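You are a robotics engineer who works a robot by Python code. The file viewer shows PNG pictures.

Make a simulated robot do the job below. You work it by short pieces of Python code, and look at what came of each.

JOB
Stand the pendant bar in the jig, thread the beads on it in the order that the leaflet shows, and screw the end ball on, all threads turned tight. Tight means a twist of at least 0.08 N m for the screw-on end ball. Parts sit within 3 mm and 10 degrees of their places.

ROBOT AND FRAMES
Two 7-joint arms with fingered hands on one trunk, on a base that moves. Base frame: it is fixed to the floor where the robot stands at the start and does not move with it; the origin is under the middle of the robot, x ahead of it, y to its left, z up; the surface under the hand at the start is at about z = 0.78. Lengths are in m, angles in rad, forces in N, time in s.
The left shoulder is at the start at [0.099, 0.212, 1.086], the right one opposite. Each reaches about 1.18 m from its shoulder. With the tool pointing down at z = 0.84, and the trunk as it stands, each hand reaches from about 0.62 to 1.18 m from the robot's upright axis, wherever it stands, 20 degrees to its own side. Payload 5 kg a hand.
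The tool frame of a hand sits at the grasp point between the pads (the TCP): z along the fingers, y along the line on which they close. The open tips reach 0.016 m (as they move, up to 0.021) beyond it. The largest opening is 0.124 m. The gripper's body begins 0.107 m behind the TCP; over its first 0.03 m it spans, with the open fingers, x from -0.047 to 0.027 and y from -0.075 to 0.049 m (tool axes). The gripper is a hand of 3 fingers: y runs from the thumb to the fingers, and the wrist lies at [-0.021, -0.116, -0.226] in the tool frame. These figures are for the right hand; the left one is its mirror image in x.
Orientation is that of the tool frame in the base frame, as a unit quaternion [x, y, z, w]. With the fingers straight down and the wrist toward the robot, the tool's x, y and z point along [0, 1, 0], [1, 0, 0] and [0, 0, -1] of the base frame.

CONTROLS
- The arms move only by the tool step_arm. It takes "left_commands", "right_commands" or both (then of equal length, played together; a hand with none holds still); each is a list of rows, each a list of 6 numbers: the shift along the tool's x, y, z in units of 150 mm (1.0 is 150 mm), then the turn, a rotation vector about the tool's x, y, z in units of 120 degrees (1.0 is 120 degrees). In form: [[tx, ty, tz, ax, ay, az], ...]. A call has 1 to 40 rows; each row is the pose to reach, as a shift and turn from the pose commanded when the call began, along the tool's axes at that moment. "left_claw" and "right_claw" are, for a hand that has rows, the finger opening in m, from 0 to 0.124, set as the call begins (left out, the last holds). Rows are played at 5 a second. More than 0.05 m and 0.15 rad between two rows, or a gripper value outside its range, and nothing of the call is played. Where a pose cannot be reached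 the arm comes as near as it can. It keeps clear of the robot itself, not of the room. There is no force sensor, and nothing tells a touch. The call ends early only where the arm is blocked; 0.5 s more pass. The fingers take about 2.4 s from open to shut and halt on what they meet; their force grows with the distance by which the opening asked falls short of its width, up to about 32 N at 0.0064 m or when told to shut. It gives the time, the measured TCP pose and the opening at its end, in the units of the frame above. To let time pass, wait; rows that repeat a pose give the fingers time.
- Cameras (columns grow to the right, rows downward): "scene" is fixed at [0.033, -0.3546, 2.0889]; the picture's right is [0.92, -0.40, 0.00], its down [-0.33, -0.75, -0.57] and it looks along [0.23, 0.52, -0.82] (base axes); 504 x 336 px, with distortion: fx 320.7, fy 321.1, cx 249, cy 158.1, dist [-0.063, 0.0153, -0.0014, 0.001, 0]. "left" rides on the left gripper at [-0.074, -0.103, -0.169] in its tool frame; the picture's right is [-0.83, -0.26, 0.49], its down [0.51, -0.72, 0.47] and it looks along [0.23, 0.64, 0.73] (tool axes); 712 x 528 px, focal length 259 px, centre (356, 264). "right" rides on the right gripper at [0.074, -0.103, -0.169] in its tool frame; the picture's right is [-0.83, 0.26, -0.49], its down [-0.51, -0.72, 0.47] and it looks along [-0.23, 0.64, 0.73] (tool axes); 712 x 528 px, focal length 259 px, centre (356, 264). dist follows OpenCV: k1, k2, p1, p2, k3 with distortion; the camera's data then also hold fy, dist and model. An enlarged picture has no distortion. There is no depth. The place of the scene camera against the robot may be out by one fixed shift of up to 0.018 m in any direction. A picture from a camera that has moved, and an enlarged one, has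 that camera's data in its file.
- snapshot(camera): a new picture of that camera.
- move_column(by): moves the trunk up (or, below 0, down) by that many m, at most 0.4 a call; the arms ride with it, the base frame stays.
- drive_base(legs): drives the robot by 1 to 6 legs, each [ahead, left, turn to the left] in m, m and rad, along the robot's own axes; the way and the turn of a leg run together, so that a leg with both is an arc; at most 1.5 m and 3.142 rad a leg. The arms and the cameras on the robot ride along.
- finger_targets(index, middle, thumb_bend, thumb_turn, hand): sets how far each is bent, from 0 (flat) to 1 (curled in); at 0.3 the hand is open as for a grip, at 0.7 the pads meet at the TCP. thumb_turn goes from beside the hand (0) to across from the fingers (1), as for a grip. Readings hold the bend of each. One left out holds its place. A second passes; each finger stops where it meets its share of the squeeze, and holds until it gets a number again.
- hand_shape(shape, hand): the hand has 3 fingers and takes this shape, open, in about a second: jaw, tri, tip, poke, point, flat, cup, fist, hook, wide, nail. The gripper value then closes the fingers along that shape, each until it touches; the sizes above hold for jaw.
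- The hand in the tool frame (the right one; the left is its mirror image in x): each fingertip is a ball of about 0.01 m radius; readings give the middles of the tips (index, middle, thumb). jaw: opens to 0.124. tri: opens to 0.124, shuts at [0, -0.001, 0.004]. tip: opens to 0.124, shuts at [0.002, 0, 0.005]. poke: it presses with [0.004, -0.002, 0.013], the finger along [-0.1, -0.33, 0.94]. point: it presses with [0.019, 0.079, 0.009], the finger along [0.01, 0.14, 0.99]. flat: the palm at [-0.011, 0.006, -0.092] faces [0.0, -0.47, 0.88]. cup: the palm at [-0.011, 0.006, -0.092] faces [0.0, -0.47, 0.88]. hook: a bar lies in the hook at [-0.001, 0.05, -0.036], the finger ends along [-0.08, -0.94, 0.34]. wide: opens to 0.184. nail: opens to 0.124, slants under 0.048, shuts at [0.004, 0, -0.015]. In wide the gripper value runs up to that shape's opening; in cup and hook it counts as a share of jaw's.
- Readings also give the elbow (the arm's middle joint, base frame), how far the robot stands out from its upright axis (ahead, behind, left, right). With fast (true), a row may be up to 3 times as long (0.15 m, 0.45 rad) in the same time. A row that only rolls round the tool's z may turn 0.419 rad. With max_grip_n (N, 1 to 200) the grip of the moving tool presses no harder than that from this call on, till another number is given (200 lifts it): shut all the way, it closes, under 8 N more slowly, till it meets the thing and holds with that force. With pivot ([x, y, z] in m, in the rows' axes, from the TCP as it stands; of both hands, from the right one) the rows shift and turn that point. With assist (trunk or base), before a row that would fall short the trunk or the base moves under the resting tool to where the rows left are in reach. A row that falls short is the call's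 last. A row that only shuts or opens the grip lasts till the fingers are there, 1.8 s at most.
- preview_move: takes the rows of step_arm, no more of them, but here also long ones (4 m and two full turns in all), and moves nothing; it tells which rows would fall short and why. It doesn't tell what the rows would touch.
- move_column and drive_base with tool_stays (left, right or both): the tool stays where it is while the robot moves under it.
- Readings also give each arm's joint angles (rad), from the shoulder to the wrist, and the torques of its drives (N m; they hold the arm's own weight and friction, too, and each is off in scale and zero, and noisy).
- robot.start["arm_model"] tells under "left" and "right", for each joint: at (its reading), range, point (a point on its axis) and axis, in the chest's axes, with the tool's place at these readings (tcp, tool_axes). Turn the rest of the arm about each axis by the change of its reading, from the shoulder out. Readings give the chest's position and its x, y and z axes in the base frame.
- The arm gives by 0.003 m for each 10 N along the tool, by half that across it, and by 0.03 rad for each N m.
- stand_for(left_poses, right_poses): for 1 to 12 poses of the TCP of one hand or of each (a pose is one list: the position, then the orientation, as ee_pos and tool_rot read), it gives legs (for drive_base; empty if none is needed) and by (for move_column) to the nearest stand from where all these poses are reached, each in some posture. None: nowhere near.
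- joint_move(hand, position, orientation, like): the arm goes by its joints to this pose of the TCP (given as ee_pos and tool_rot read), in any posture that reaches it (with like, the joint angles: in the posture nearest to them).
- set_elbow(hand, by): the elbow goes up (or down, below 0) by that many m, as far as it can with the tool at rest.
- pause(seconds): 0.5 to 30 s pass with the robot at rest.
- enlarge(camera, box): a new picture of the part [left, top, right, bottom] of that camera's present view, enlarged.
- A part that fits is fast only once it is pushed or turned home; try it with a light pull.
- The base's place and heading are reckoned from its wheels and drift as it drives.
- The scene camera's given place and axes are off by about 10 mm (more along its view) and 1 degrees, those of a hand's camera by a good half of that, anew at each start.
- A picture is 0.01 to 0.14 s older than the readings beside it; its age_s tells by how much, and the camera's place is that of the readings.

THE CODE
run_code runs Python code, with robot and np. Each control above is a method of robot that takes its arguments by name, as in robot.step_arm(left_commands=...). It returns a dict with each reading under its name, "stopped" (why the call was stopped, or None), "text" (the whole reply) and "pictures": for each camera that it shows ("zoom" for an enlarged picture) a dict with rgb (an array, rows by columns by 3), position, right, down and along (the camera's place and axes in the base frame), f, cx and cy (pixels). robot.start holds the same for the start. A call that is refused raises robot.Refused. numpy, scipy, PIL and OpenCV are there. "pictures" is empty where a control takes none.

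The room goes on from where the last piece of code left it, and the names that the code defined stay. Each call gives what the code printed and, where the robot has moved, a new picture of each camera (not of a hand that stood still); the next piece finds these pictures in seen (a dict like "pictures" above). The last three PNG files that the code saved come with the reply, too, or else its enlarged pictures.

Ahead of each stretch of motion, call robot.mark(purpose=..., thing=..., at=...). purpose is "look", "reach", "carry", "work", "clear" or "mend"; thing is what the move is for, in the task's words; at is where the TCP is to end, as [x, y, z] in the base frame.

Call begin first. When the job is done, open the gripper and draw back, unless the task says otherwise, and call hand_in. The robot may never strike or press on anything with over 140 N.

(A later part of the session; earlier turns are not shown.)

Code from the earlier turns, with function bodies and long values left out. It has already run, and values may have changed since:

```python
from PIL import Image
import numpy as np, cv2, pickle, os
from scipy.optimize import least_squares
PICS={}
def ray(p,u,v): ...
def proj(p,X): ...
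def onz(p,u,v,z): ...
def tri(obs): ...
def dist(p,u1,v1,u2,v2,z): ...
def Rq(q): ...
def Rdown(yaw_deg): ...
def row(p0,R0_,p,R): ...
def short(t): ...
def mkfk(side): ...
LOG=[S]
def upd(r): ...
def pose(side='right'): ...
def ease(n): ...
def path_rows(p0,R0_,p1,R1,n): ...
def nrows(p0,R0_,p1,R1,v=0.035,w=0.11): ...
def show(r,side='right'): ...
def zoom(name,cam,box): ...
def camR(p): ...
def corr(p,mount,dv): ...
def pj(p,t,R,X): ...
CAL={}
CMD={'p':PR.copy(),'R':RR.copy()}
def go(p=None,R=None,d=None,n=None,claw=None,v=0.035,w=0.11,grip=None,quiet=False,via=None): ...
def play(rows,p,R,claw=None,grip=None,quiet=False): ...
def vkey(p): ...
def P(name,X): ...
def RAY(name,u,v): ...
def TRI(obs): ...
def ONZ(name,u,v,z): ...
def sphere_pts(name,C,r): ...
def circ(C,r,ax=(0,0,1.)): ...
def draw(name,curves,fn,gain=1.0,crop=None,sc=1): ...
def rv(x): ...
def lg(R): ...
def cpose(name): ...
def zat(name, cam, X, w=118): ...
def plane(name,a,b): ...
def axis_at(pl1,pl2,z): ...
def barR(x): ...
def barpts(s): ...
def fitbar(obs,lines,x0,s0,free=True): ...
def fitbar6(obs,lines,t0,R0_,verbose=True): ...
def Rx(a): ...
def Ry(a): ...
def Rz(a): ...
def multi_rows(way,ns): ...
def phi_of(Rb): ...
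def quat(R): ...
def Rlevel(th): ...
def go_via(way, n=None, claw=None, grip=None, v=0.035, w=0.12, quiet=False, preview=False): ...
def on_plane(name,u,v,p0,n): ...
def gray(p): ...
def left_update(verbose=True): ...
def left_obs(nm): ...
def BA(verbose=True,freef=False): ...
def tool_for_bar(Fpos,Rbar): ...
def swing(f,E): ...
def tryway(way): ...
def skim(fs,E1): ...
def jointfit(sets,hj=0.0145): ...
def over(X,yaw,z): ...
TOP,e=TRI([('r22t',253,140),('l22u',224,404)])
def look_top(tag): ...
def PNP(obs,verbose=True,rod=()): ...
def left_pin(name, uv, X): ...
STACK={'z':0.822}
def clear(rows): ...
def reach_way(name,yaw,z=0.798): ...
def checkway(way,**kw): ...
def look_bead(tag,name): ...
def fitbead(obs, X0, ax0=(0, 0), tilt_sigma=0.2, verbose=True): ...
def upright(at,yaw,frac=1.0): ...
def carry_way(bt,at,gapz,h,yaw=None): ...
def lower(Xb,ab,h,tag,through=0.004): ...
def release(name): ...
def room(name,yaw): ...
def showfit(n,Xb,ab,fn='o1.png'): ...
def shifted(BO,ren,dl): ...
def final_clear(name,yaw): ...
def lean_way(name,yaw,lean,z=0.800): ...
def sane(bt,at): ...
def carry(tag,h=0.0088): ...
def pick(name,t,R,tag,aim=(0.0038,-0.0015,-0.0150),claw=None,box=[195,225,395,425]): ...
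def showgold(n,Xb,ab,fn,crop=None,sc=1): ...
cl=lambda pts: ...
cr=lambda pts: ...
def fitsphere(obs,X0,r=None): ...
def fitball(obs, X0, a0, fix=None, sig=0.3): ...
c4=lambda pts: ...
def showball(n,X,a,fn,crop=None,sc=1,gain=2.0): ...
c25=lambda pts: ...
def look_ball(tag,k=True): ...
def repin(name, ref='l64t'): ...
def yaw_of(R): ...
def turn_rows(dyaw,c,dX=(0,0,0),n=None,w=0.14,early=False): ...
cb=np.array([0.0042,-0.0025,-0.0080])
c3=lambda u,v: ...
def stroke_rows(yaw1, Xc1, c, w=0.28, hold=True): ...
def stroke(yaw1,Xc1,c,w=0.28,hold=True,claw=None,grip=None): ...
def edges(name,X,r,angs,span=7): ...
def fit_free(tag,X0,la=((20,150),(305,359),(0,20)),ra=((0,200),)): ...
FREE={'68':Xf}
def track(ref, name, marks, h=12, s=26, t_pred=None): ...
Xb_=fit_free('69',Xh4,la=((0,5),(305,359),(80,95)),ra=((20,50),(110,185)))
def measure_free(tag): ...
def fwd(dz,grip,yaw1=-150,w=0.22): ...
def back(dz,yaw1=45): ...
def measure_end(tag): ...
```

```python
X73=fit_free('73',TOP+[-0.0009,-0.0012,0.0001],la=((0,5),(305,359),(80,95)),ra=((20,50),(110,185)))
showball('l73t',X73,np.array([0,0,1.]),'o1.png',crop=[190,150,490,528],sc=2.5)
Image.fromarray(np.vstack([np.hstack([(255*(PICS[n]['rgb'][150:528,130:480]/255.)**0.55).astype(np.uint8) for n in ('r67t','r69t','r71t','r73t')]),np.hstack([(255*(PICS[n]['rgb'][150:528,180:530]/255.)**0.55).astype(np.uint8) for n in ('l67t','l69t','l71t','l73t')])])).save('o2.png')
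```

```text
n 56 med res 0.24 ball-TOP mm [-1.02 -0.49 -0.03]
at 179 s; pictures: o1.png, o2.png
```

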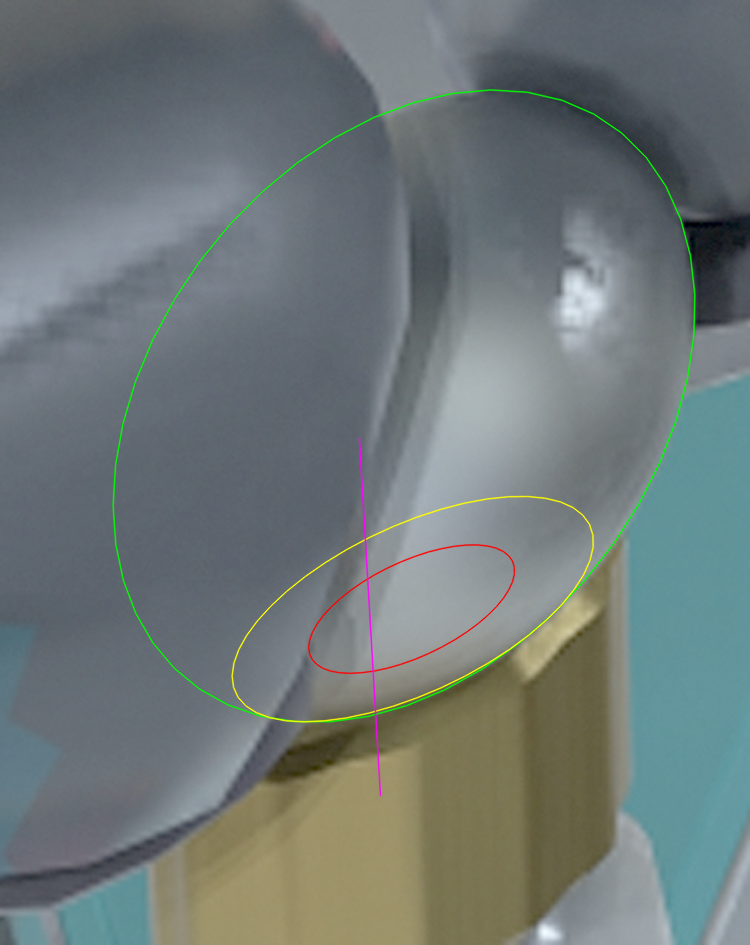

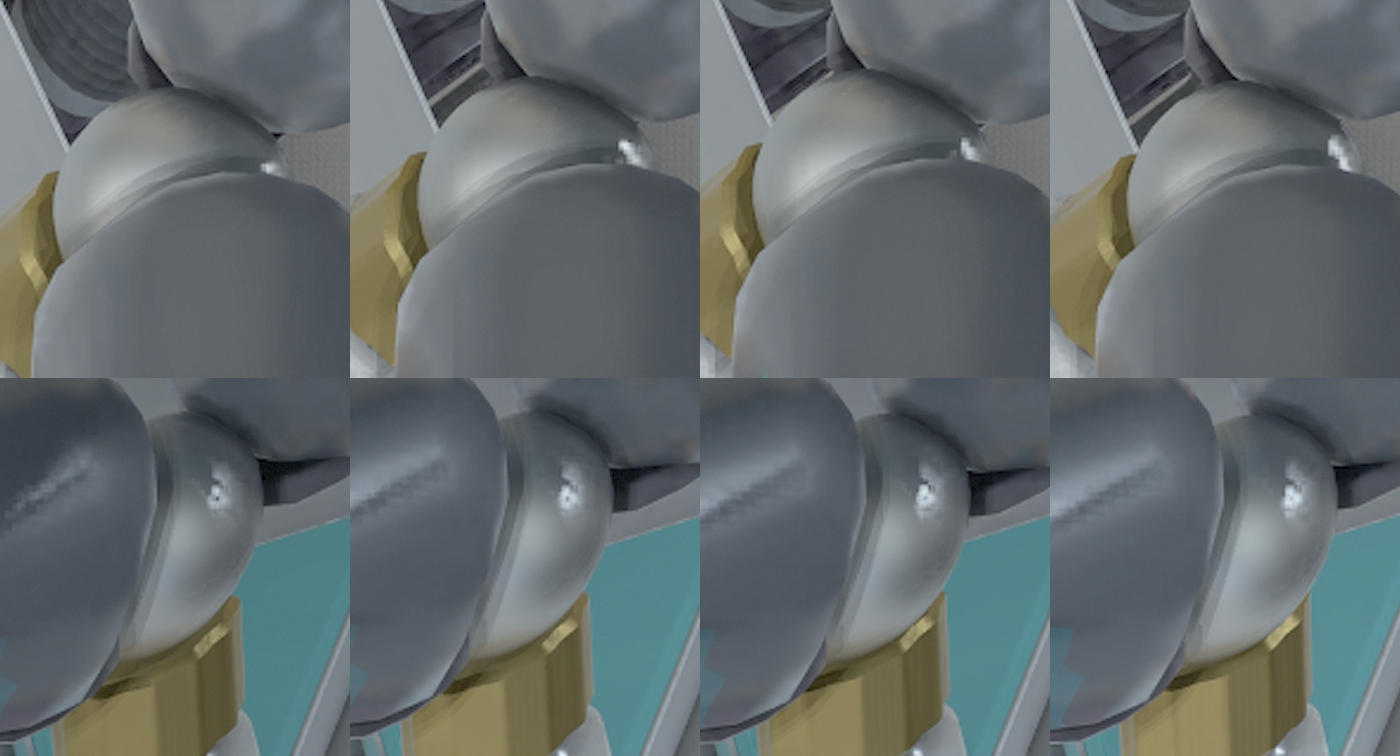

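```python
r=back(-0.0010)
measure_free('74')
```

```text
t 183.3 stopped None right pos [0.6193, -0.033, 0.8799] yaw 45.08 z-axis [ 0.0018 -0.0008 -1.    ] gap 0.0185
  tips [[0.0052, 0.0201, -0.0138], [-0.0124, -0.0033, -0.0565], [0.0032, -0.0197, -0.0163]] bend [0.72, 0.93, 0.5, 1.0] q [2.604, 0.827, -1.988, 2.255, -1.897, 0.805, -2.335]
  rows 14 cmd [ 0.6177 -0.0325  0.8804] meas-cmd [ 0.0016 -0.0005 -0.0005] torques [32.8, -3.83, 14.76, -2.97, -0.75, -1.45, -0.02]
left 18 pts, shift px [ 0.0871 -1.1709] [-0.0003  0.0003  0.001   0.002  -0.0001  0.0011] med res 0.15
pnp ('right', 100) [ 0.0003  0.0011  0.0011  0.0009 -0.0014  0.0007] res [-0.2  0.2 -0.4  0.3 -0.5 -0.1  0.3  0.   0.5 -0.5] tool-cmd [ 0.0017 -0.0007  0.0003]
match 0.98 left pin px [-0.2171 -3.1758]
n 133 med res 0.17 ball-TOP mm [ 0.14 -0.15  0.19]
in tool [ 0.0048 -0.0034 -0.0089]
at 183 s; pictures: scene, right, 594_zoom.png, 595_zoom.png, 596_zoom.png
```

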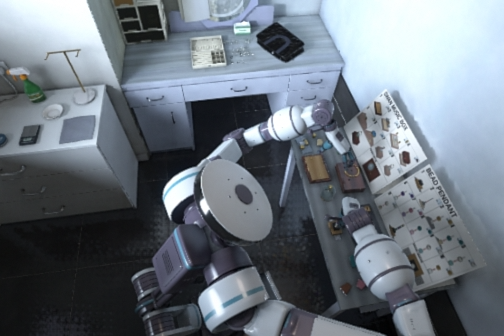

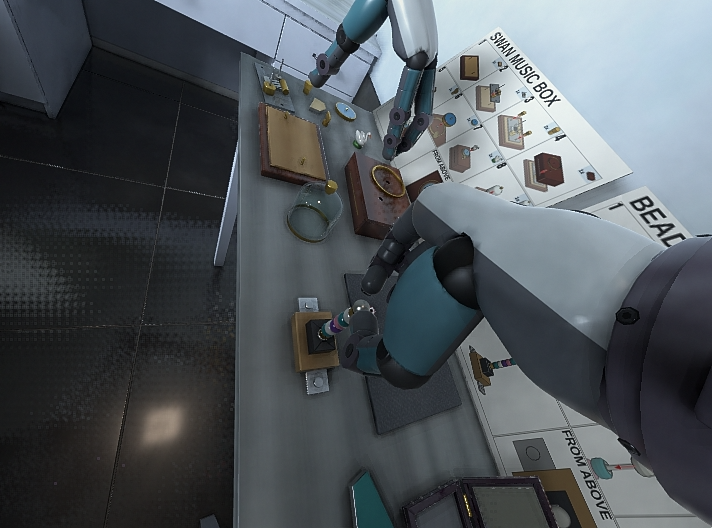

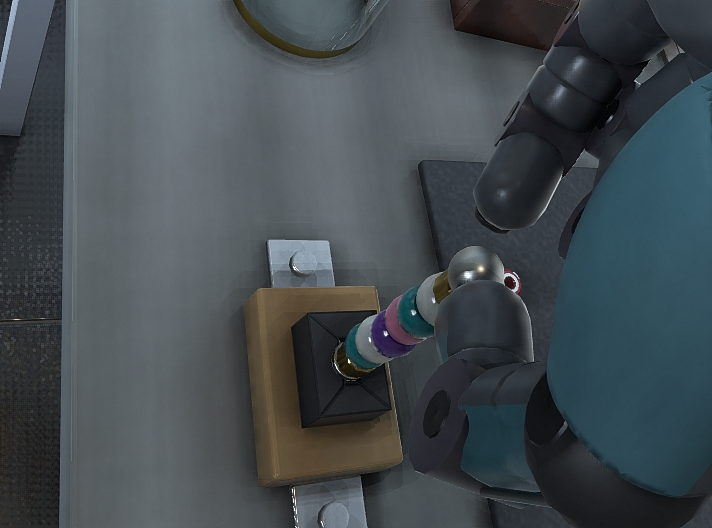

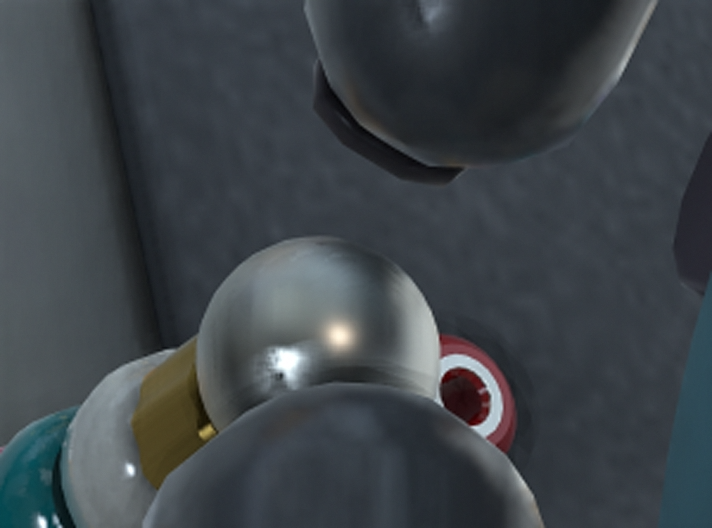

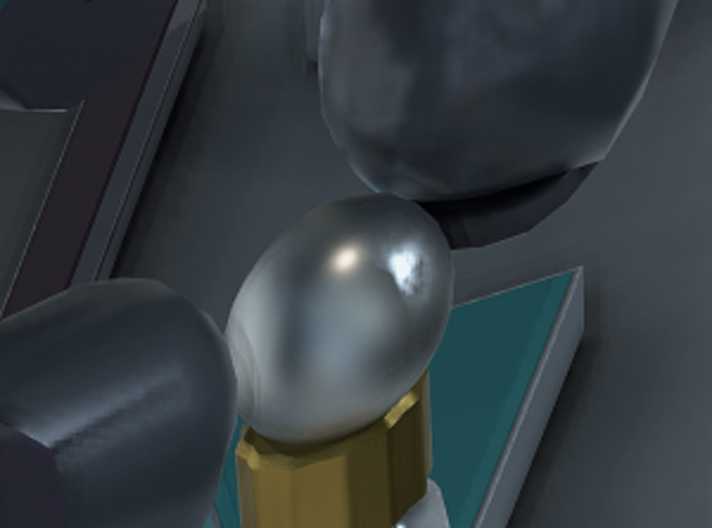

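```python
def subtrack(ref,name,pts,h=12,s=20,thr=0.85,blur=0.8):
    g0=cv2.GaussianBlur(gray(PICS[ref]),(0,0),blur).astype(np.float32);g1=cv2.GaussianBlur(gray(PICS[name]),(0,0),blur).astype(np.float32);A=[];B=[];I=[]
    for k,(u,v) in enumerate(np.round(pts).astype(int)):
        if min(u,v)<h+s or u>711-h-s or v>527-h-s: continue
        c=cv2.matchTemplate(g1[v-h-s:v+h+s+1,u-h-s:u+h+s+1],g0[v-h:v+h+1,u-h:u+h+1],cv2.TM_CCOEFF_NORMED);j,i=np.unravel_index(c.argmax(),c.shape)
        if c[j,i]<thr or not(0<i<2*s and 0<j<2*s): continue
        yy,xx=np.mgrid[-1:2,-1:2];M=np.c_[np.ones(9),xx.ravel(),yy.ravel(),xx.ravel()**2,(xx*yy).ravel(),yy.ravel()**2]
        q=np.linalg.lstsq(M,c[j-1:j+2,i-1:i+2].ravel(),rcond=None)[0];d=-np.linalg.solve([[2*q[3],q[4]],[q[4],2*q[5]]],q[1:3])
        if np.abs(d).max()>1.2: continue
        A.append((u,v));B.append((u+i-s+d[0],v+j-s+d[1]));I.append(k)
    return np.array(A,float),np.array(B),I
FP=[((308,311),0.812),((375,309),0.812),((389,408),0.812),((320,415),0.812),((291,325),0.798),((301,425),0.798),((258,286),0.798),((375,286),0.798),((245,305),0.785),((260,484),0.785),((400,460),0.798),((275,472),0.798),
((267,239),0.784),((329,239),0.784),((303,262),0.787),((292,484),0.784),((358,476),0.784),((419,161),0.787),((455,30),0.783),((325,50),0.783),((270,38),0.783),((62,316),0.781),((345,50),0.783)]
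def relpose(ref,name,FP,verbose=True):
    A,B,I=subtrack(ref,name,[f[0] for f in FP]);X=np.array([ONZ(ref,*a,FP[i][1]) for a,i in zip(A,I)]);t0,R0_=cpose(ref)
    def res(x): return np.r_[(pj(PICS[name],t0+x[:3],rv(x[3:])@R0_,X)-B).ravel()/0.2,x[:3]/0.003,x[3:]/0.01]
    s=least_squares(res,np.zeros(6),x_scale=0.001,loss='cauchy',f_scale=1.5)
    t,R=t0+s.x[:3],rv(s.x[3:])@R0_;v=vkey(PICS[name]);CAL['pose'][v]=(t,R);Rt=R@CAL['M'][1].T;CAL['T'][v]=(t-Rt@CAL['M'][0],Rt)
    if verbose: print(name,len(A),'pts med res %.2f'%(0.2*np.median(np.abs(s.fun[:-6]))),s.x,end=' | ')
for tag in ('68','70','72','74'):
    if tag!='68': relpose('r68k','r%sk'%tag,FP)
    # left: pin to the tile corner at sub-pixel
    A,B,_=subtrack('l68t','l%st'%tag,[(579,275),(578,332)],h=26,s=14,blur=1.5)
    if tag!='68':
        print(B-A,end=' ');left_pin('l%st'%tag,B.mean(0),ONZ('l68t',*A.mean(0),0.787))
    FREE[tag]=fit_free(tag,FREE[tag])
```

```text
n 133 med res 0.18 ball-TOP mm [ 0.09 -0.57  0.73]
r70k 21 pts med res 0.08 [ 0.      0.0011 -0.0007 -0.0064 -0.004  -0.0005] | [[ 4.3347 -0.7568]
 [ 4.1387  0.1929]] left pin px [-0.2223  0.3067]
n 133 med res 0.18 ball-TOP mm [ 0.23 -0.24  0.38]
r72k 21 pts med res 0.11 [ 0.0004 -0.0003 -0.0007  0.008   0.0026  0.0013] | [[-0.7818  0.2448]
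 [-0.8571  0.6663]] left pin px [-0.1696  0.5352]
n 134 med res 0.26 ball-TOP mm [ 0.23 -0.17  0.16]
r74k 21 pts med res 0.11 [ 0.0013 -0.     -0.0011  0.0052  0.003  -0.0036] | [[ 2.7825 -3.7793]
 [ 2.4481 -2.8737]] left pin px [ 0.3835 -0.6255]
n 133 med res 0.22 ball-TOP mm [ 0.14 -0.39  0.14]
at 183 s; pictures: none, as the robot has not moved
```

```python
t,R=CAL['T'][vkey(PICS['r74k'])];print(R.T@(FREE['74']-t))
XC=TOP+np.array([-0.0005,0.0008,-0.0024])
robot.mark(purpose='work',thing='turn the end ball tight',at=[float(x) for x in XC-Rdown(-50)@cb])
r=stroke(-50,XC,cb,w=0.14,claw=0.0,grip=20)
left_update();look_ball('75')
```

```text
[ 0.0046 -0.003  -0.0083]
t 187.3 stopped None right pos [0.6123, -0.0377, 0.8805] yaw -50.12 z-axis [ 0.005   0.0039 -1.    ] gap 0.0037
  tips [[0.0067, 0.0122, -0.0138], [-0.0127, -0.0037, -0.071], [0.0028, -0.0152, -0.0164]] bend [0.74, 1.0, 0.5, 1.0] q [2.543, 0.445, -1.892, 2.18, -1.766, 1.798, -0.592]
  rows 15 cmd [ 0.6114 -0.0359  0.879 ] meas-cmd [ 0.0009 -0.0018  0.0015] torques [33.82, 0.75, 11.53, -2.93, -0.77, 0.24, -0.04]
left 17 pts, shift px [-0.4138 -1.6717] [-0.0003  0.0008  0.0005  0.0005  0.0007  0.0013] med res 0.30
at 187 s; pictures: scene, right, 601_zoom.png, 602_zoom.png, 603_zoom.png
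```

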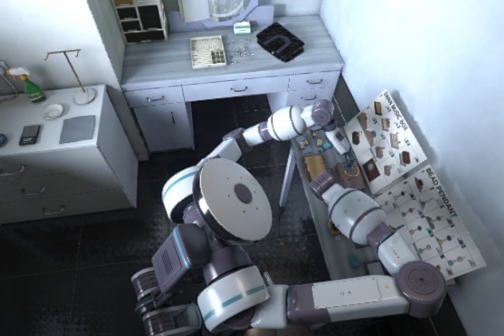

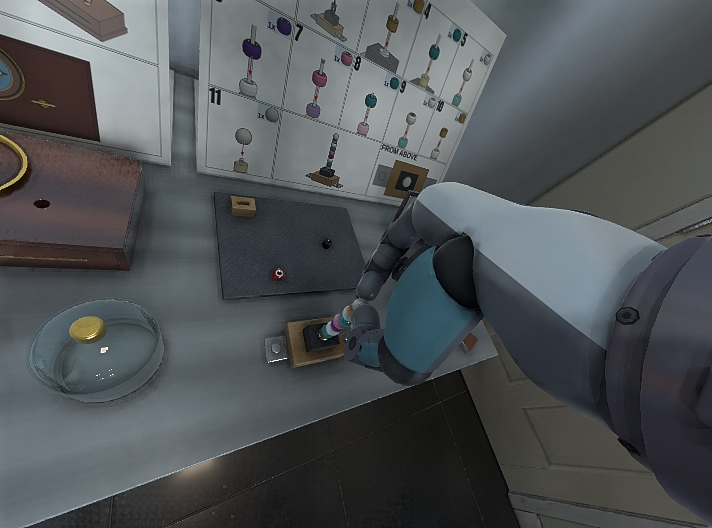

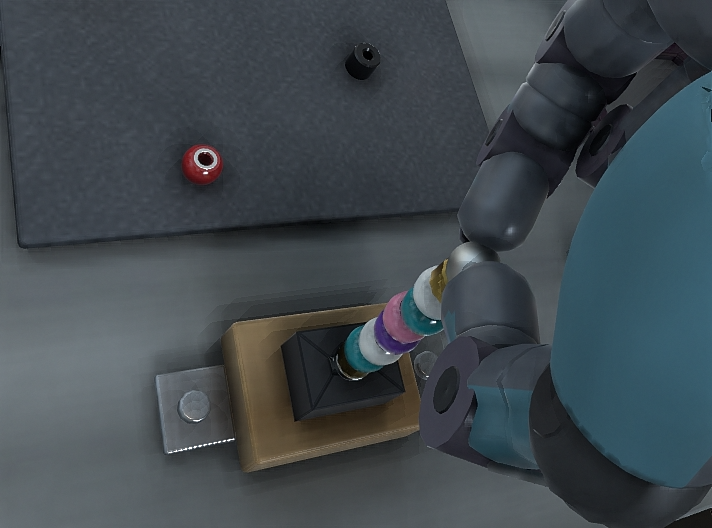

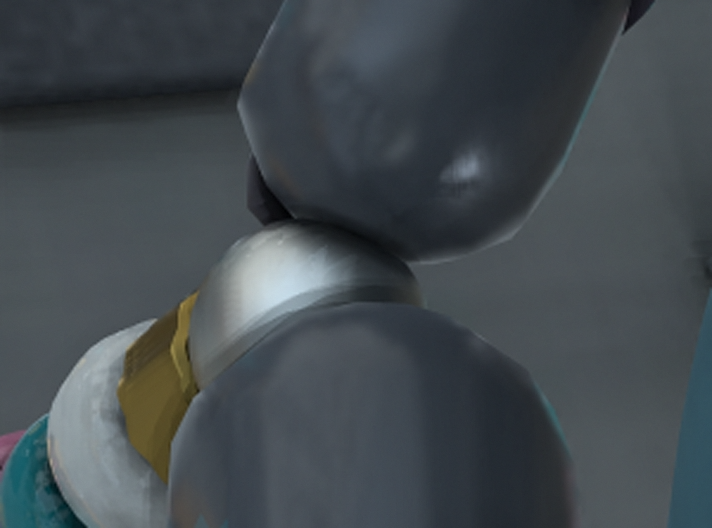

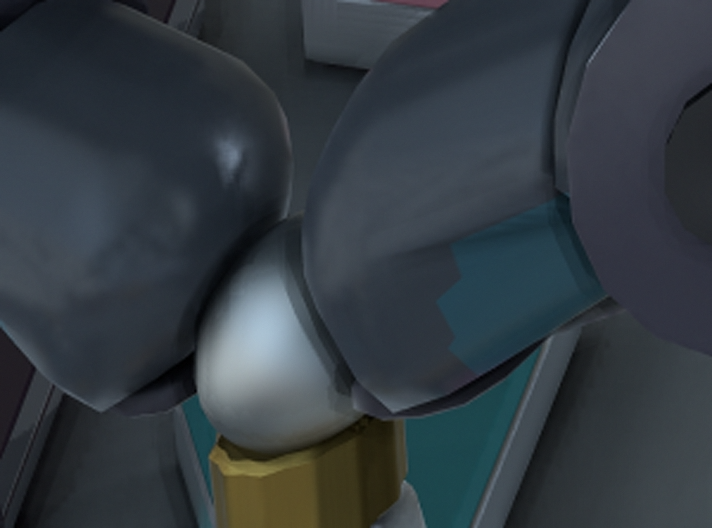

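```python
am=robot.start['arm_model']['right'];print(am if len(str(am))<2500 else str(am)[:2500])
```

```text
{'at': [1.72229, 1.05069, -0.5318, 2.25357, -1.95826, 1.83696, -2.26282], 'range': [[-1.15192, 2.96706], [-0.40143, 2.56563], [-2.56563, 2.56563], [0.03491, 2.51327], [-2.86234, 2.86234], [-2.00713, 2.00713], [-3.00197, 3.00197]], 'point': [[0.02, -0.128, 0.0], [0.02, -0.2117, 0.0], [0.0905, -0.3363, 0.0108], [0.266, -0.6178, 0.0689], [0.2762, -0.5313, 0.1858], [0.2542, -0.3082, 0.3855], [0.3068, -0.3082, 0.3696]], 'axis': [[0.0, -1.0, 0.0], [0.151, 0.0, -0.9885], [0.4913, -0.8677, 0.075], [-0.8159, -0.4284, 0.3884], [-0.0734, 0.743, 0.6652], [-0.2228, 0.638, -0.7371], [0.9572, -0.0002, -0.2895]], 'slides': [False, False, False, False, False, False, False], 'tcp': [0.4807, -0.2869, 0.2718], 'tool_axes': [[0.0002, 1.0, -0.0002], [0.8072, 0.0, 0.5902], [0.5902, -0.0003, -0.8072]]}
at 187 s; pictures: none, as the robot has not moved
```

```python
def jac(r):
    q=np.array(r['right_joint angles']);Rm=np.eye(3);tm=np.zeros(3);ax=[];pt=[]
    for i in range(7):
        a=np.array(am['axis'][i]);p=np.array(am['point'][i]);ax.append(Rm@a);pt.append(Rm@p+tm)
        Ri=rv(a/np.linalg.norm(a)*(q[i]-am['at'][i]));tm=Rm@(p-Ri@p)+tm;Rm=Rm@Ri
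    C=np.array(r['chest axes']).T;c0=np.array(r['chest position']);tcp=c0+C@(Rm@np.array(am['tcp'])+tm)
    ax=[C@a for a in ax];pt=[c0+C@p for p in pt];Xb=tcp+CMDR(r)@cb
    return np.array([np.r_[np.cross(a,Xb-p),a] for a,p in zip(ax,pt)]),tcp
CMDR=lambda r:r['cmd'][1]
byclock=lambda c:[r for r in LOG if abs(r['clock']-c)<0.11][-1]
sig=np.array([0.3,0.24,0.19,0.1,0.09,0.06,0.08])*1.4
for a,b in ((147.8,187.3),(160.8,169.7),(160.8,179.0),(151.2,179.0),(151.2,160.8)):
    ra,rb=byclock(a),byclock(b);J,tcp=jac(rb);d=np.array(rb['right_joint torques'])-ra['right_joint torques']
    A=J[:,[0,1,2,5]]/sig[:,None];x=np.linalg.lstsq(A,d/sig,rcond=None)[0];cov=np.linalg.inv(A.T@A)
    print(a,b,'F,tz applied',np.round(x,2),'+-',np.round(np.sqrt(np.diag(cov)),2),'res',np.round(d/sig-A@x,1),np.round(tcp,3))
```

```text
147.8 187.3 F,tz applied [ 0.51  0.35 -4.34  0.  ] +- [0.37 0.36 0.51 0.12] res [ 0.4 -1.3 -0.6 -0.  -0.1  0.4  0.2] [ 0.612 -0.037  0.88 ]
160.8 169.7 F,tz applied [0.44 1.29 0.03 0.06] +- [0.32 0.32 0.45 0.1 ] res [ 1.1 -1.3 -0.8  0.1 -0.3  0.   0.6] [ 0.609 -0.03   0.881]
160.8 179.0 F,tz applied [ 0.01  1.68 -2.82  0.14] +- [0.32 0.32 0.45 0.1 ] res [ 0.9 -2.9 -1.  -0.2 -0.4  0.5  1.2] [ 0.609 -0.029  0.883]
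151.2 179.0 F,tz applied [-0.99  1.02 -0.52 -0.01] +- [0.32 0.32 0.45 0.1 ] res [-0.9 -2.  -0.2 -0.8  0.1  0.8  0.5] [ 0.609 -0.029  0.883]
151.2 160.8 F,tz applied [-0.99 -0.69  2.29 -0.14] +- [0.32 0.32 0.45 0.1 ] res [-1.8  0.8  0.8 -0.6  0.6  0.3 -0.7] [ 0.609 -0.029  0.882]
at 187 s; pictures: none, as the robot has not moved
```

```python
def profile(name,X,angs):
    out=[];pts=np.array(edges(name,X,0.007,angs,6));cc=P(name,X)
    for q in pts:
        o,d=RAY(name,*q);c=X-o;out.append((np.degrees(np.arctan2(-(q[1]-cc[1]),q[0]-cc[0])),(np.linalg.norm(np.cross(c,d))-0.007)*1000))
    return np.array(sorted(out))
img=np.full((800,1200,3),255,np.uint8);cols=[(255,0,0),(0,160,0),(0,0,255),(0,0,0)]
for k,tag in enumerate(('68','70','72','74')):
    for row_,(cam,angs) in enumerate((('r',((0,179),)),('l',((0,150),(305,359))))):
        pr=profile('%s%st'%(cam,tag),FREE[tag],angs);x=(pr[:,0]+60)*4.8;y=60+row_*400+k*90-(pr[:,1]-np.median(pr[:,1]))*400
        cv2.polylines(img,[np.c_[x,y].astype(np.int32)],False,cols[k],1,cv2.LINE_AA)
Image.fromarray(img).save('o1.png')
tiles=[]
for cam in 'rl':
    rw=[]
    for tag in ('68','70','72','74'):
        n='%s%st'%(cam,tag);c=P(n,FREE[tag]);im=cv2.getRectSubPix(PICS[n]['rgb'],(270,270),(float(c[0]),float(c[1])));rw.append(cv2.resize((255*(im/255.)**0.7).astype(np.uint8),None,fx=1.4,fy=1.4,interpolation=cv2.INTER_CUBIC))
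    tiles.append(np.hstack(rw))
Image.fromarray(np.vstack(tiles)).save('o2.png')
```

```text
at 187 s; pictures: o1.png, o2.png
```

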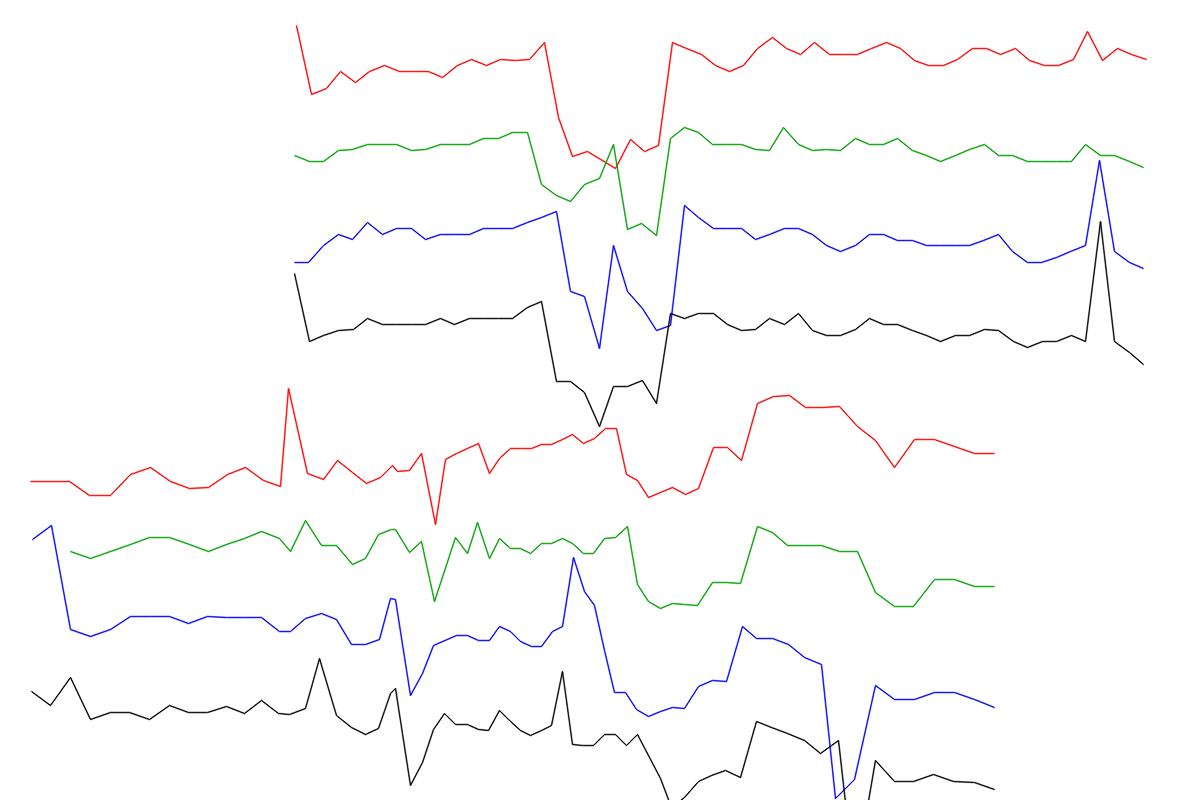

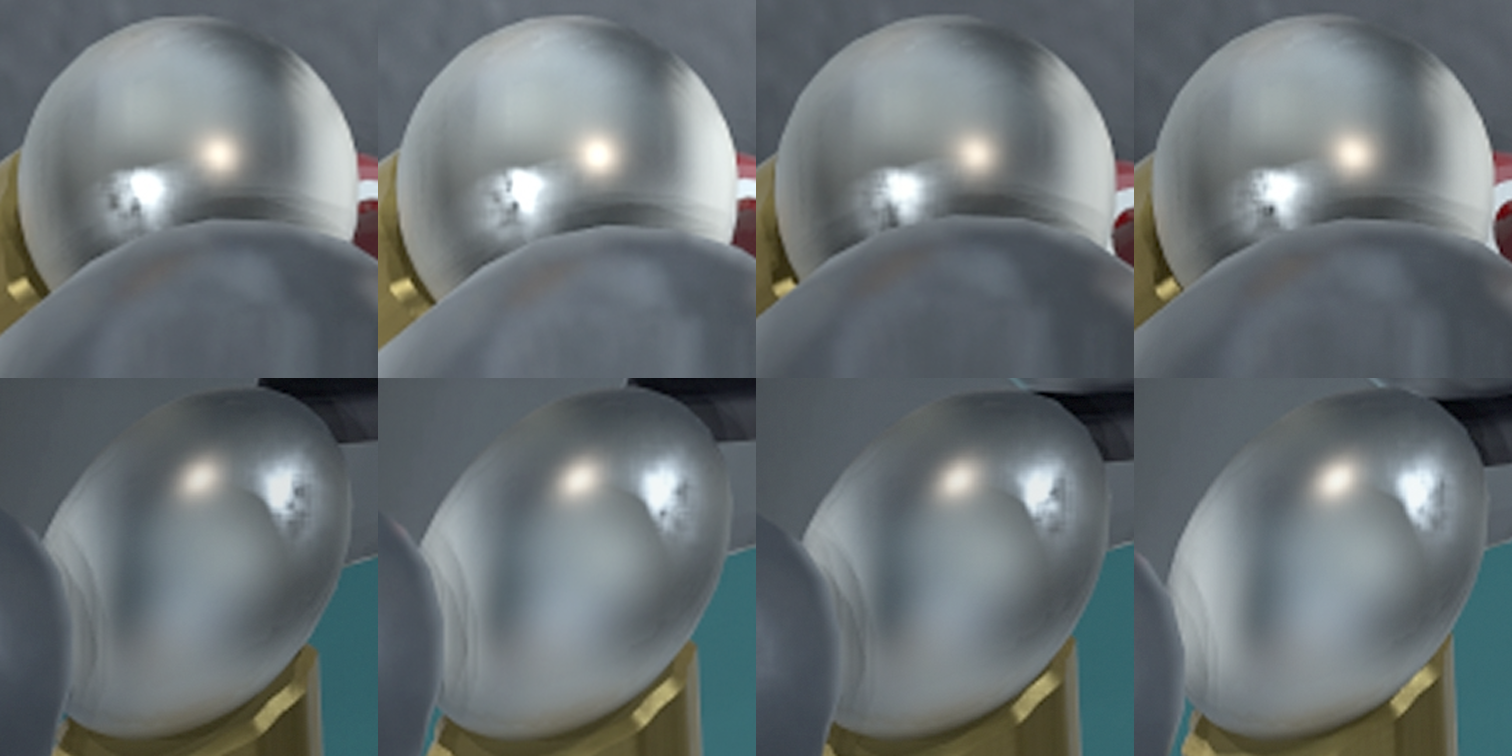

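```python
XC=TOP+np.array([-0.0008,0.0009,-0.0026])
robot.mark(purpose='work',thing='turn the end ball tight',at=[float(x) for x in XC-Rdown(-115)@cb])
r=stroke(-115,XC,cb,w=0.27,claw=0.0,grip=28)
left_update();look_ball('76');zoom('l76s','left',[460,40,600,160])
```

```text
t 189.0 stopped None right pos [0.6092, -0.0336, 0.8813] yaw -115.18 z-axis [ 0.002  -0.0004 -1.    ] gap 0.0034
  tips [[0.0053, 0.0117, -0.0133], [-0.0127, -0.0037, -0.071], [0.0035, -0.0141, -0.017]] bend [0.74, 1.0, 0.5, 1.0] q [2.573, 0.309, -1.977, 1.841, -1.114, 1.836, 0.269]
  rows 7 cmd [ 0.6078 -0.0317  0.8788] meas-cmd [ 0.0014 -0.0019  0.0025] torques [37.77, 2.09, 12.4, -3.69, -0.18, 0.37, -0.13]
left 16 pts, shift px [ 0.2695 -1.816 ] [-0.0002  0.0006  0.0005  0.001   0.0004  0.0015] med res 0.16
at 189 s; pictures: scene, right, 609_zoom.png, 610_zoom.png, 611_zoom.png
```

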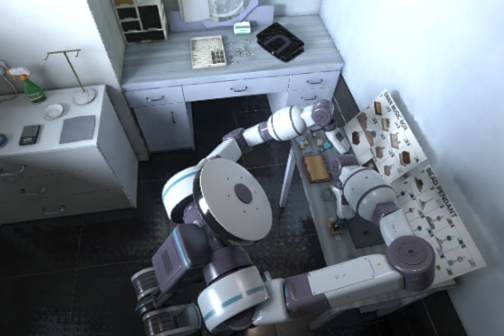

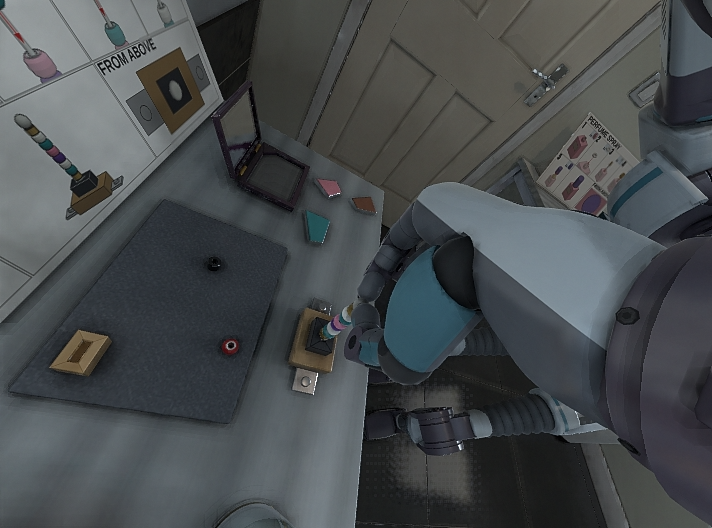

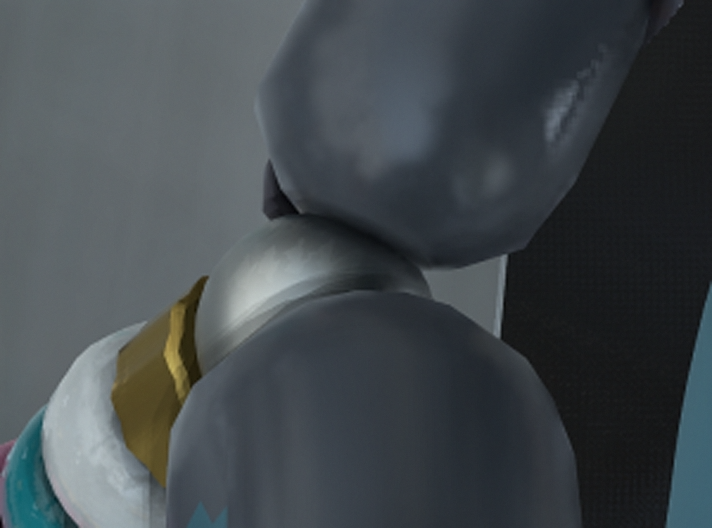

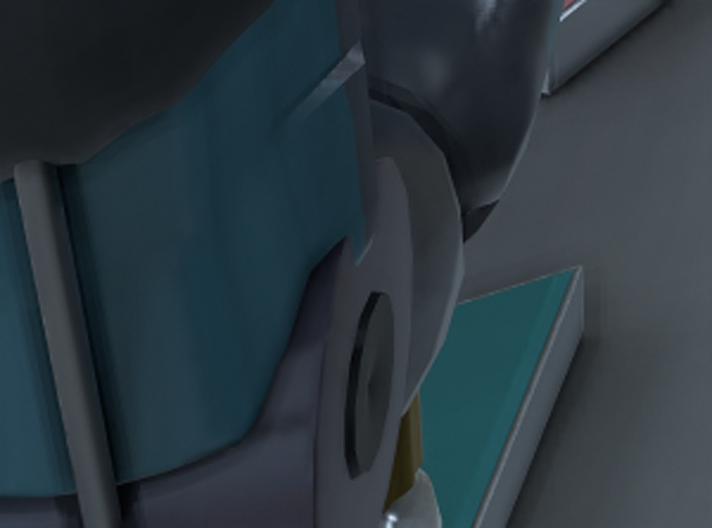

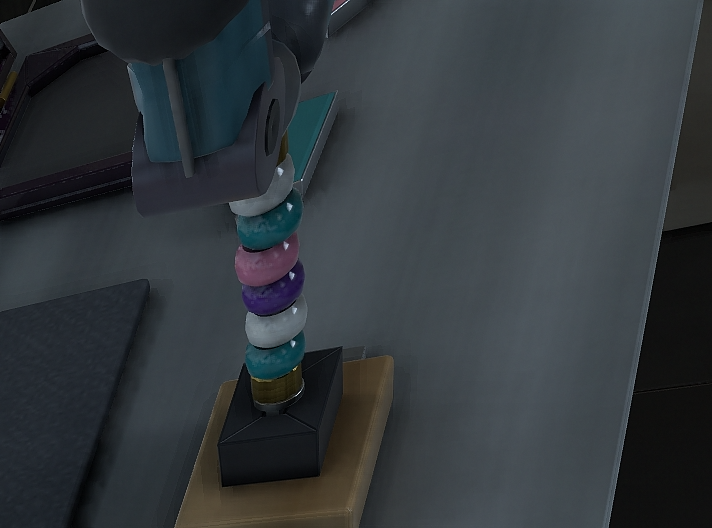

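```python
STACK['z']=0.897
p0,R0_=CMD['p'].copy(),CMD['R'].copy();pe=np.array([0.635,-0.115,0.955])
robot.mark(purpose='clear',thing='finished pendant',at=[float(x) for x in pe])
way=[(p0+[0,0,0.022],R0_,2.0),(p0+[0.004,-0.012,0.055],Rdown(-90)),(pe,Rdown(0))]
pv,rows=go_via(way,preview=True,w=0.135);print(len(rows),short(pv['text']),clear(rows).round().T)
if 'would fall short' not in pv['text']:
    play([[0.0]*6]+rows,pe,Rdown(0),claw=0.04);CMD.pop('yaw',None)
    left_update();zat('r77k','right',[0.6135,-0.032,0.85],w=130);zoom('l77t','left',[485,42,535,79]);zoom('l77s','left',[460,40,600,160])
```

```text
19 every row is in reach [[  2.   4.   9.  17.  26.  35.  41.  45.  48.  51.  54.  57.  60.  64.  68.  73.  78.  83.  89.]
 [239. 243. 247. 253. 257. 254. 248. 241. 235. 229. 224. 219. 215. 212. 209. 207. 206. 205. 204.]]
t 194.7 stopped None right pos [0.6354, -0.1173, 0.955] yaw 0.16 z-axis [ 0.0071  0.0014 -1.    ] gap 0.0387
  tips [[0.0042, 0.0303, -0.0143], [-0.0135, -0.0045, -0.0567], [0.0028, -0.0311, -0.0162]] bend [0.68, 0.93, 0.5, 1.0] q [2.618, 0.897, -1.796, 2.318, -1.962, 1.375, -1.667]
  cmd [ 0.635 -0.115  0.955] meas-cmd [ 0.0004 -0.0023  0.    ]
left 17 pts, shift px [0.1213 0.5211] [-0.0004  0.0004  0.0008  0.0005 -0.0003  0.0013] med res 0.15
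at 195 s; pictures: scene, right, 616_zoom.png, 617_zoom.png, 618_zoom.png
```

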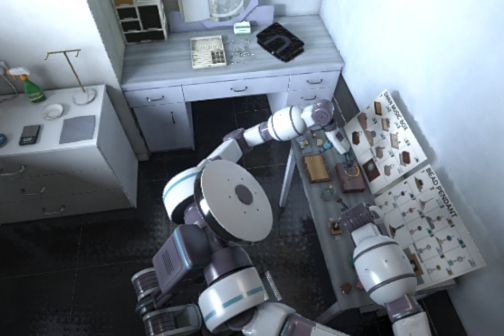

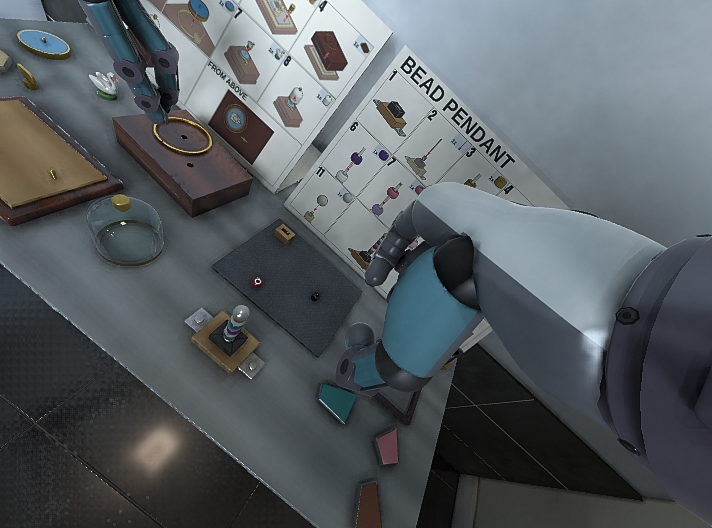

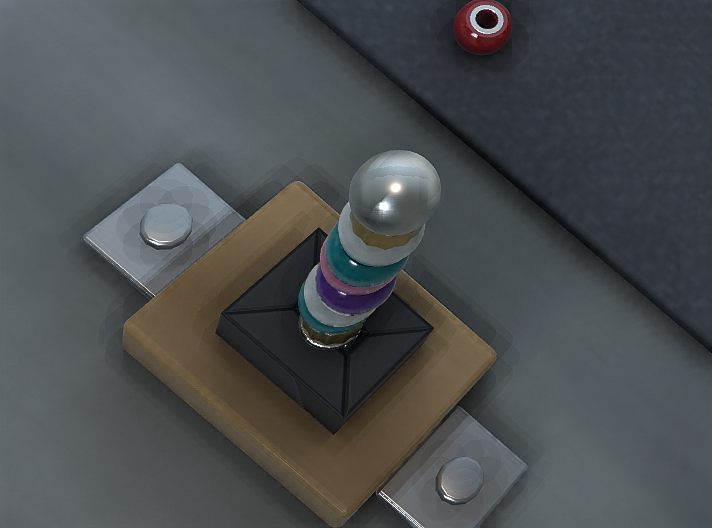

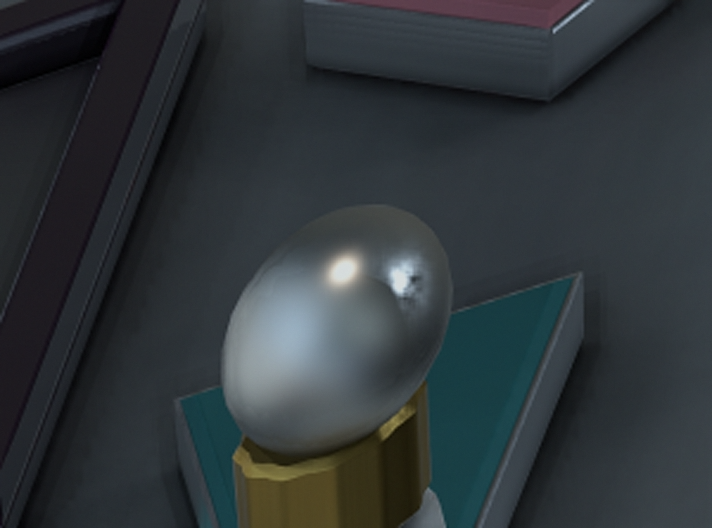

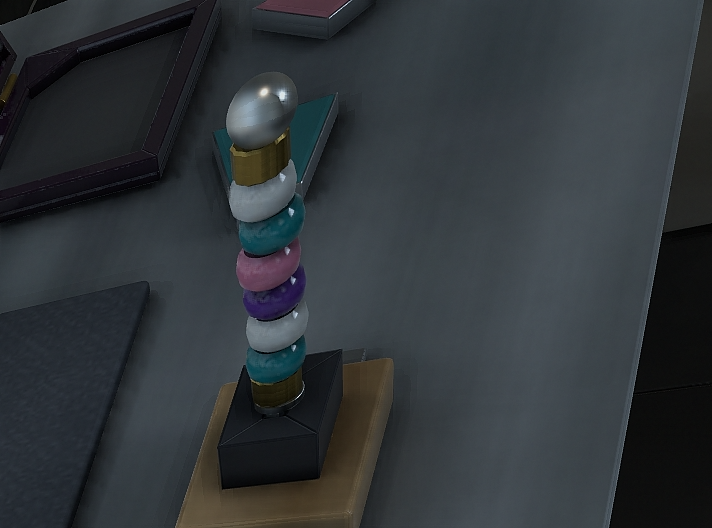

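```python
draw('r77k',[(CAL['X'][k],(0,255,0)) for k in ['j1','j2','j3','j4','red']],'a.png',gain=2.0,crop=[190,130,470,450],sc=3)
zoom('r77w','right',[200,215,350,326]);zat('r77t','right',TOP,w=50)
draw('r77w',[(CAL['X'][k],(0,255,0)) for k in ['black','red','h1','h2','h3','h4']],'o1.png',gain=2.0)
```

```text
at 195 s; pictures: a.png, o1.png
```

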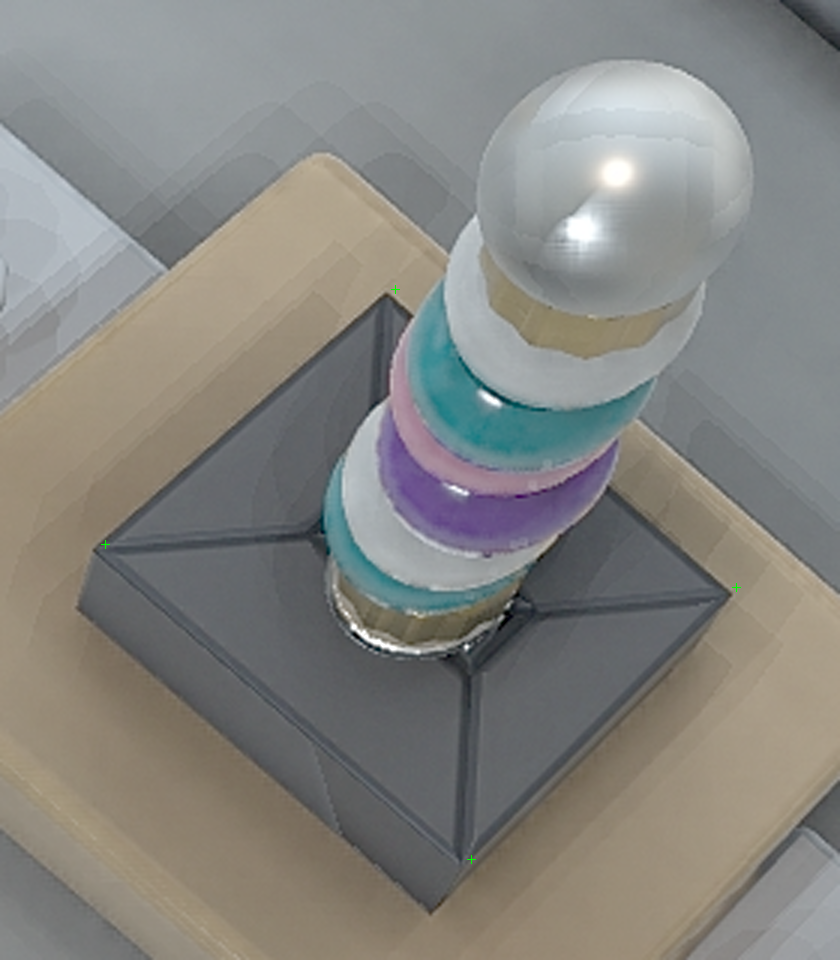

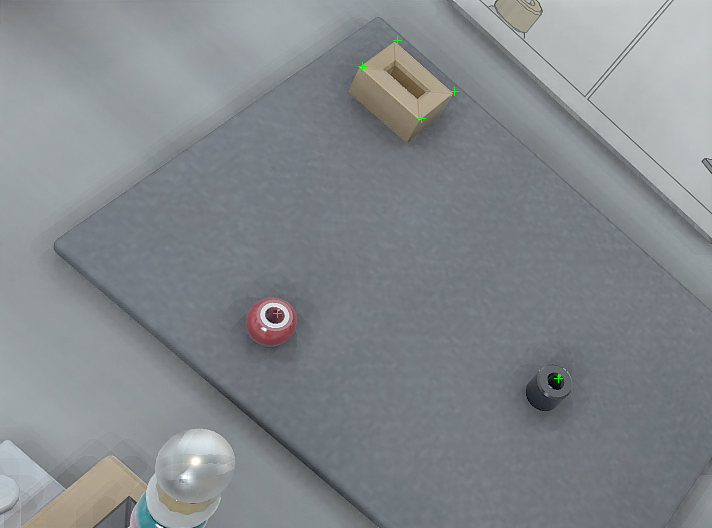

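```python
cc3=lambda u,v:(190+u/3,130+v/3)
t,R=PNP({'r77k':{'j1':cc3(96,550),'j2':cc3(388,294),'j3':cc3(729,594),'j4':cc3(463,866),'red':(486,19)},'r77w':{'black':(556,381),'h1':(361,68),'h2':(395,42),'h3':(452,94),'h4':(419,120)}})
A,B,_=subtrack('l68t','l77t',[(579,275),(578,332)],h=26,s=14,blur=1.5);print(B-A);left_pin('l77t',B.mean(0),ONZ('l68t',*A.mean(0),0.787))
FREE['77']=fit_free('77',TOP+[0.0002,0.0002,0.0],ra=((0,200),(300,359)))
for tag in ('68','70','72','74','77'): print(tag,np.round((FREE[tag]-TOP)*1000,2))
# left view only: ball against the top bead and the white bead
for tag in ('70','72','74','77'):
    A,B,I=subtrack('l68t','l%st'%tag,[(345,255),(250,470),(412,480),(579,275)],h=18,s=22,blur=1.5,thr=0.6);print(tag,I,np.round(B-A,1).tolist())
Image.fromarray(np.hstack([(255*(PICS[n]['rgb'][170:528,200:480]/255.)**0.5).astype(np.uint8) for n in ('l68t','l70t','l72t','l74t','l77t')])).save('o1.png')
```

```text
pnp ('right', 103) [-0.     -0.0002  0.0006 -0.0003 -0.0014  0.0005] res [ 0.4  0.3 -0.4  0.6 -0.4 -0.1 -0.2  0.1  1.6 -0.5 -0.7 -0.6 -0.5 -0.2 -0.1  0.6  0.4 -0.4  0.3 -0.2] tool-cmd [ 0.0003 -0.0018  0.0007]
[[2.5066 1.7969]
 [2.2235 2.411 ]]
left pin px [ 0.8557 -1.9113]
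n 149 med res 0.19 ball-TOP mm [ 0.15 -0.14 -0.19]
68 [ 0.09 -0.57  0.73]
70 [ 0.23 -0.24  0.38]
72 [ 0.23 -0.17  0.16]
74 [ 0.14 -0.39  0.14]
77 [ 0.15 -0.14 -0.19]
70 [0, 1, 2, 3] [[5.1, 7.0], [4.8, 3.5], [5.1, 1.9], [4.3, -0.7]]
72 [0, 1, 2, 3] [[-1.8, 11.9], [-0.2, 5.0], [-1.8, 3.1], [-0.9, 0.4]]
74 [0, 1, 2, 3] [[5.3, 8.0], [5.1, -1.2], [4.6, -4.4], [2.8, -4.0]]
77 [0, 1, 2, 3] [[2.0, 19.0], [0.3, 5.4], [0.8, 3.9], [2.5, 1.8]]
at 195 s; pictures: o1.png
```

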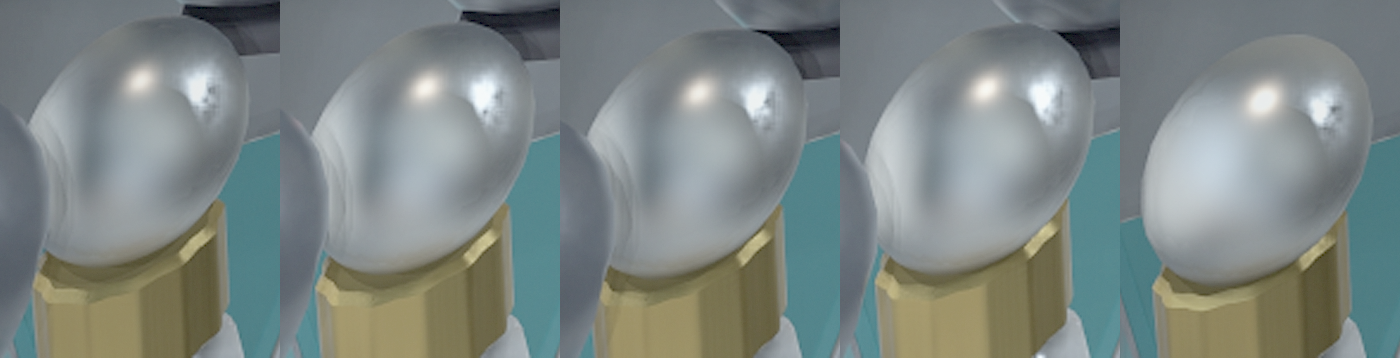

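```python
XC=TOP+np.array([-0.0006,0.0008,-0.0012]);R1=Rdown(45);p1=XC-R1@cb
robot.mark(purpose='reach',thing='end ball',at=[float(x) for x in p1])
way=[(p1+[0.002,-0.006,0.034],Rdown(38)),(p1+[0,0,0.018],R1,1.0),(p1,R1,2.0)]
pv,rows=go_via(way,preview=True,w=0.135);print(len(rows),short(pv['text']),clear(rows).round().T)
if 'would fall short' not in pv['text']:
    play(rows,p1,R1,claw=0.018);CMD['yaw']=45.0
    def measure_free(tag):
        left_update(False);look_ball(tag)
        relpose('r68k','r%sk'%tag,FP)
        A,B,_=subtrack('l68t','l%st'%tag,[(579,275),(578,332)],h=26,s=14,blur=1.5);left_pin('l%st'%tag,B.mean(0),ONZ('l68t',*A.mean(0),0.787))
        FREE[tag]=fit_free(tag,FREE[list(FREE)[-1]]);t,R=CAL['T'][vkey(PICS['r%sk'%tag])];print('in tool',R.T@(FREE[tag]-t))
        A,B,I=subtrack('l68t','l%st'%tag,[(345,255),(250,470),(412,480),(579,275)],h=18,s=28,blur=1.5,thr=0.6);print(tag,I,np.round(B-A,1).tolist())
    measure_free('78')
```

```text
9 every row is in reach [[ 82.  70.  55.  41.  29.  17.   6.   2.   1.]
 [206. 213. 220. 223. 224. 224. 220. 216. 213.]]
t 196.9 stopped None right pos [0.6185, -0.033, 0.8804] yaw 44.82 z-axis [ 0.0015  0.0037 -1.    ] gap 0.018
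  tips [[0.0048, 0.0192, -0.0147], [-0.0131, -0.004, -0.0564], [0.0035, -0.0197, -0.0169]] bend [0.72, 0.93, 0.5, 1.0] q [2.454, 0.86, -1.817, 2.258, -1.915, 0.913, -2.374]
  cmd [ 0.6176 -0.0325  0.8802] meas-cmd [ 0.0009 -0.0005  0.0002]
r78k 22 pts med res 0.15 [-0.0005  0.0014 -0.002   0.004   0.0007 -0.004 ] | left pin px [ 1.1215 -3.6488]
n 133 med res 0.28 ball-TOP mm [ 0.04 -0.19 -0.31]
in tool [ 0.003  -0.0028 -0.0085]
78 [0, 1, 2, 3] [[1.4, 14.2], [26.9, 14.3], [-1.0, -2.0], [1.4, -2.9]]
at 197 s; pictures: scene, right, 625_zoom.png, 626_zoom.png, 627_zoom.png
```

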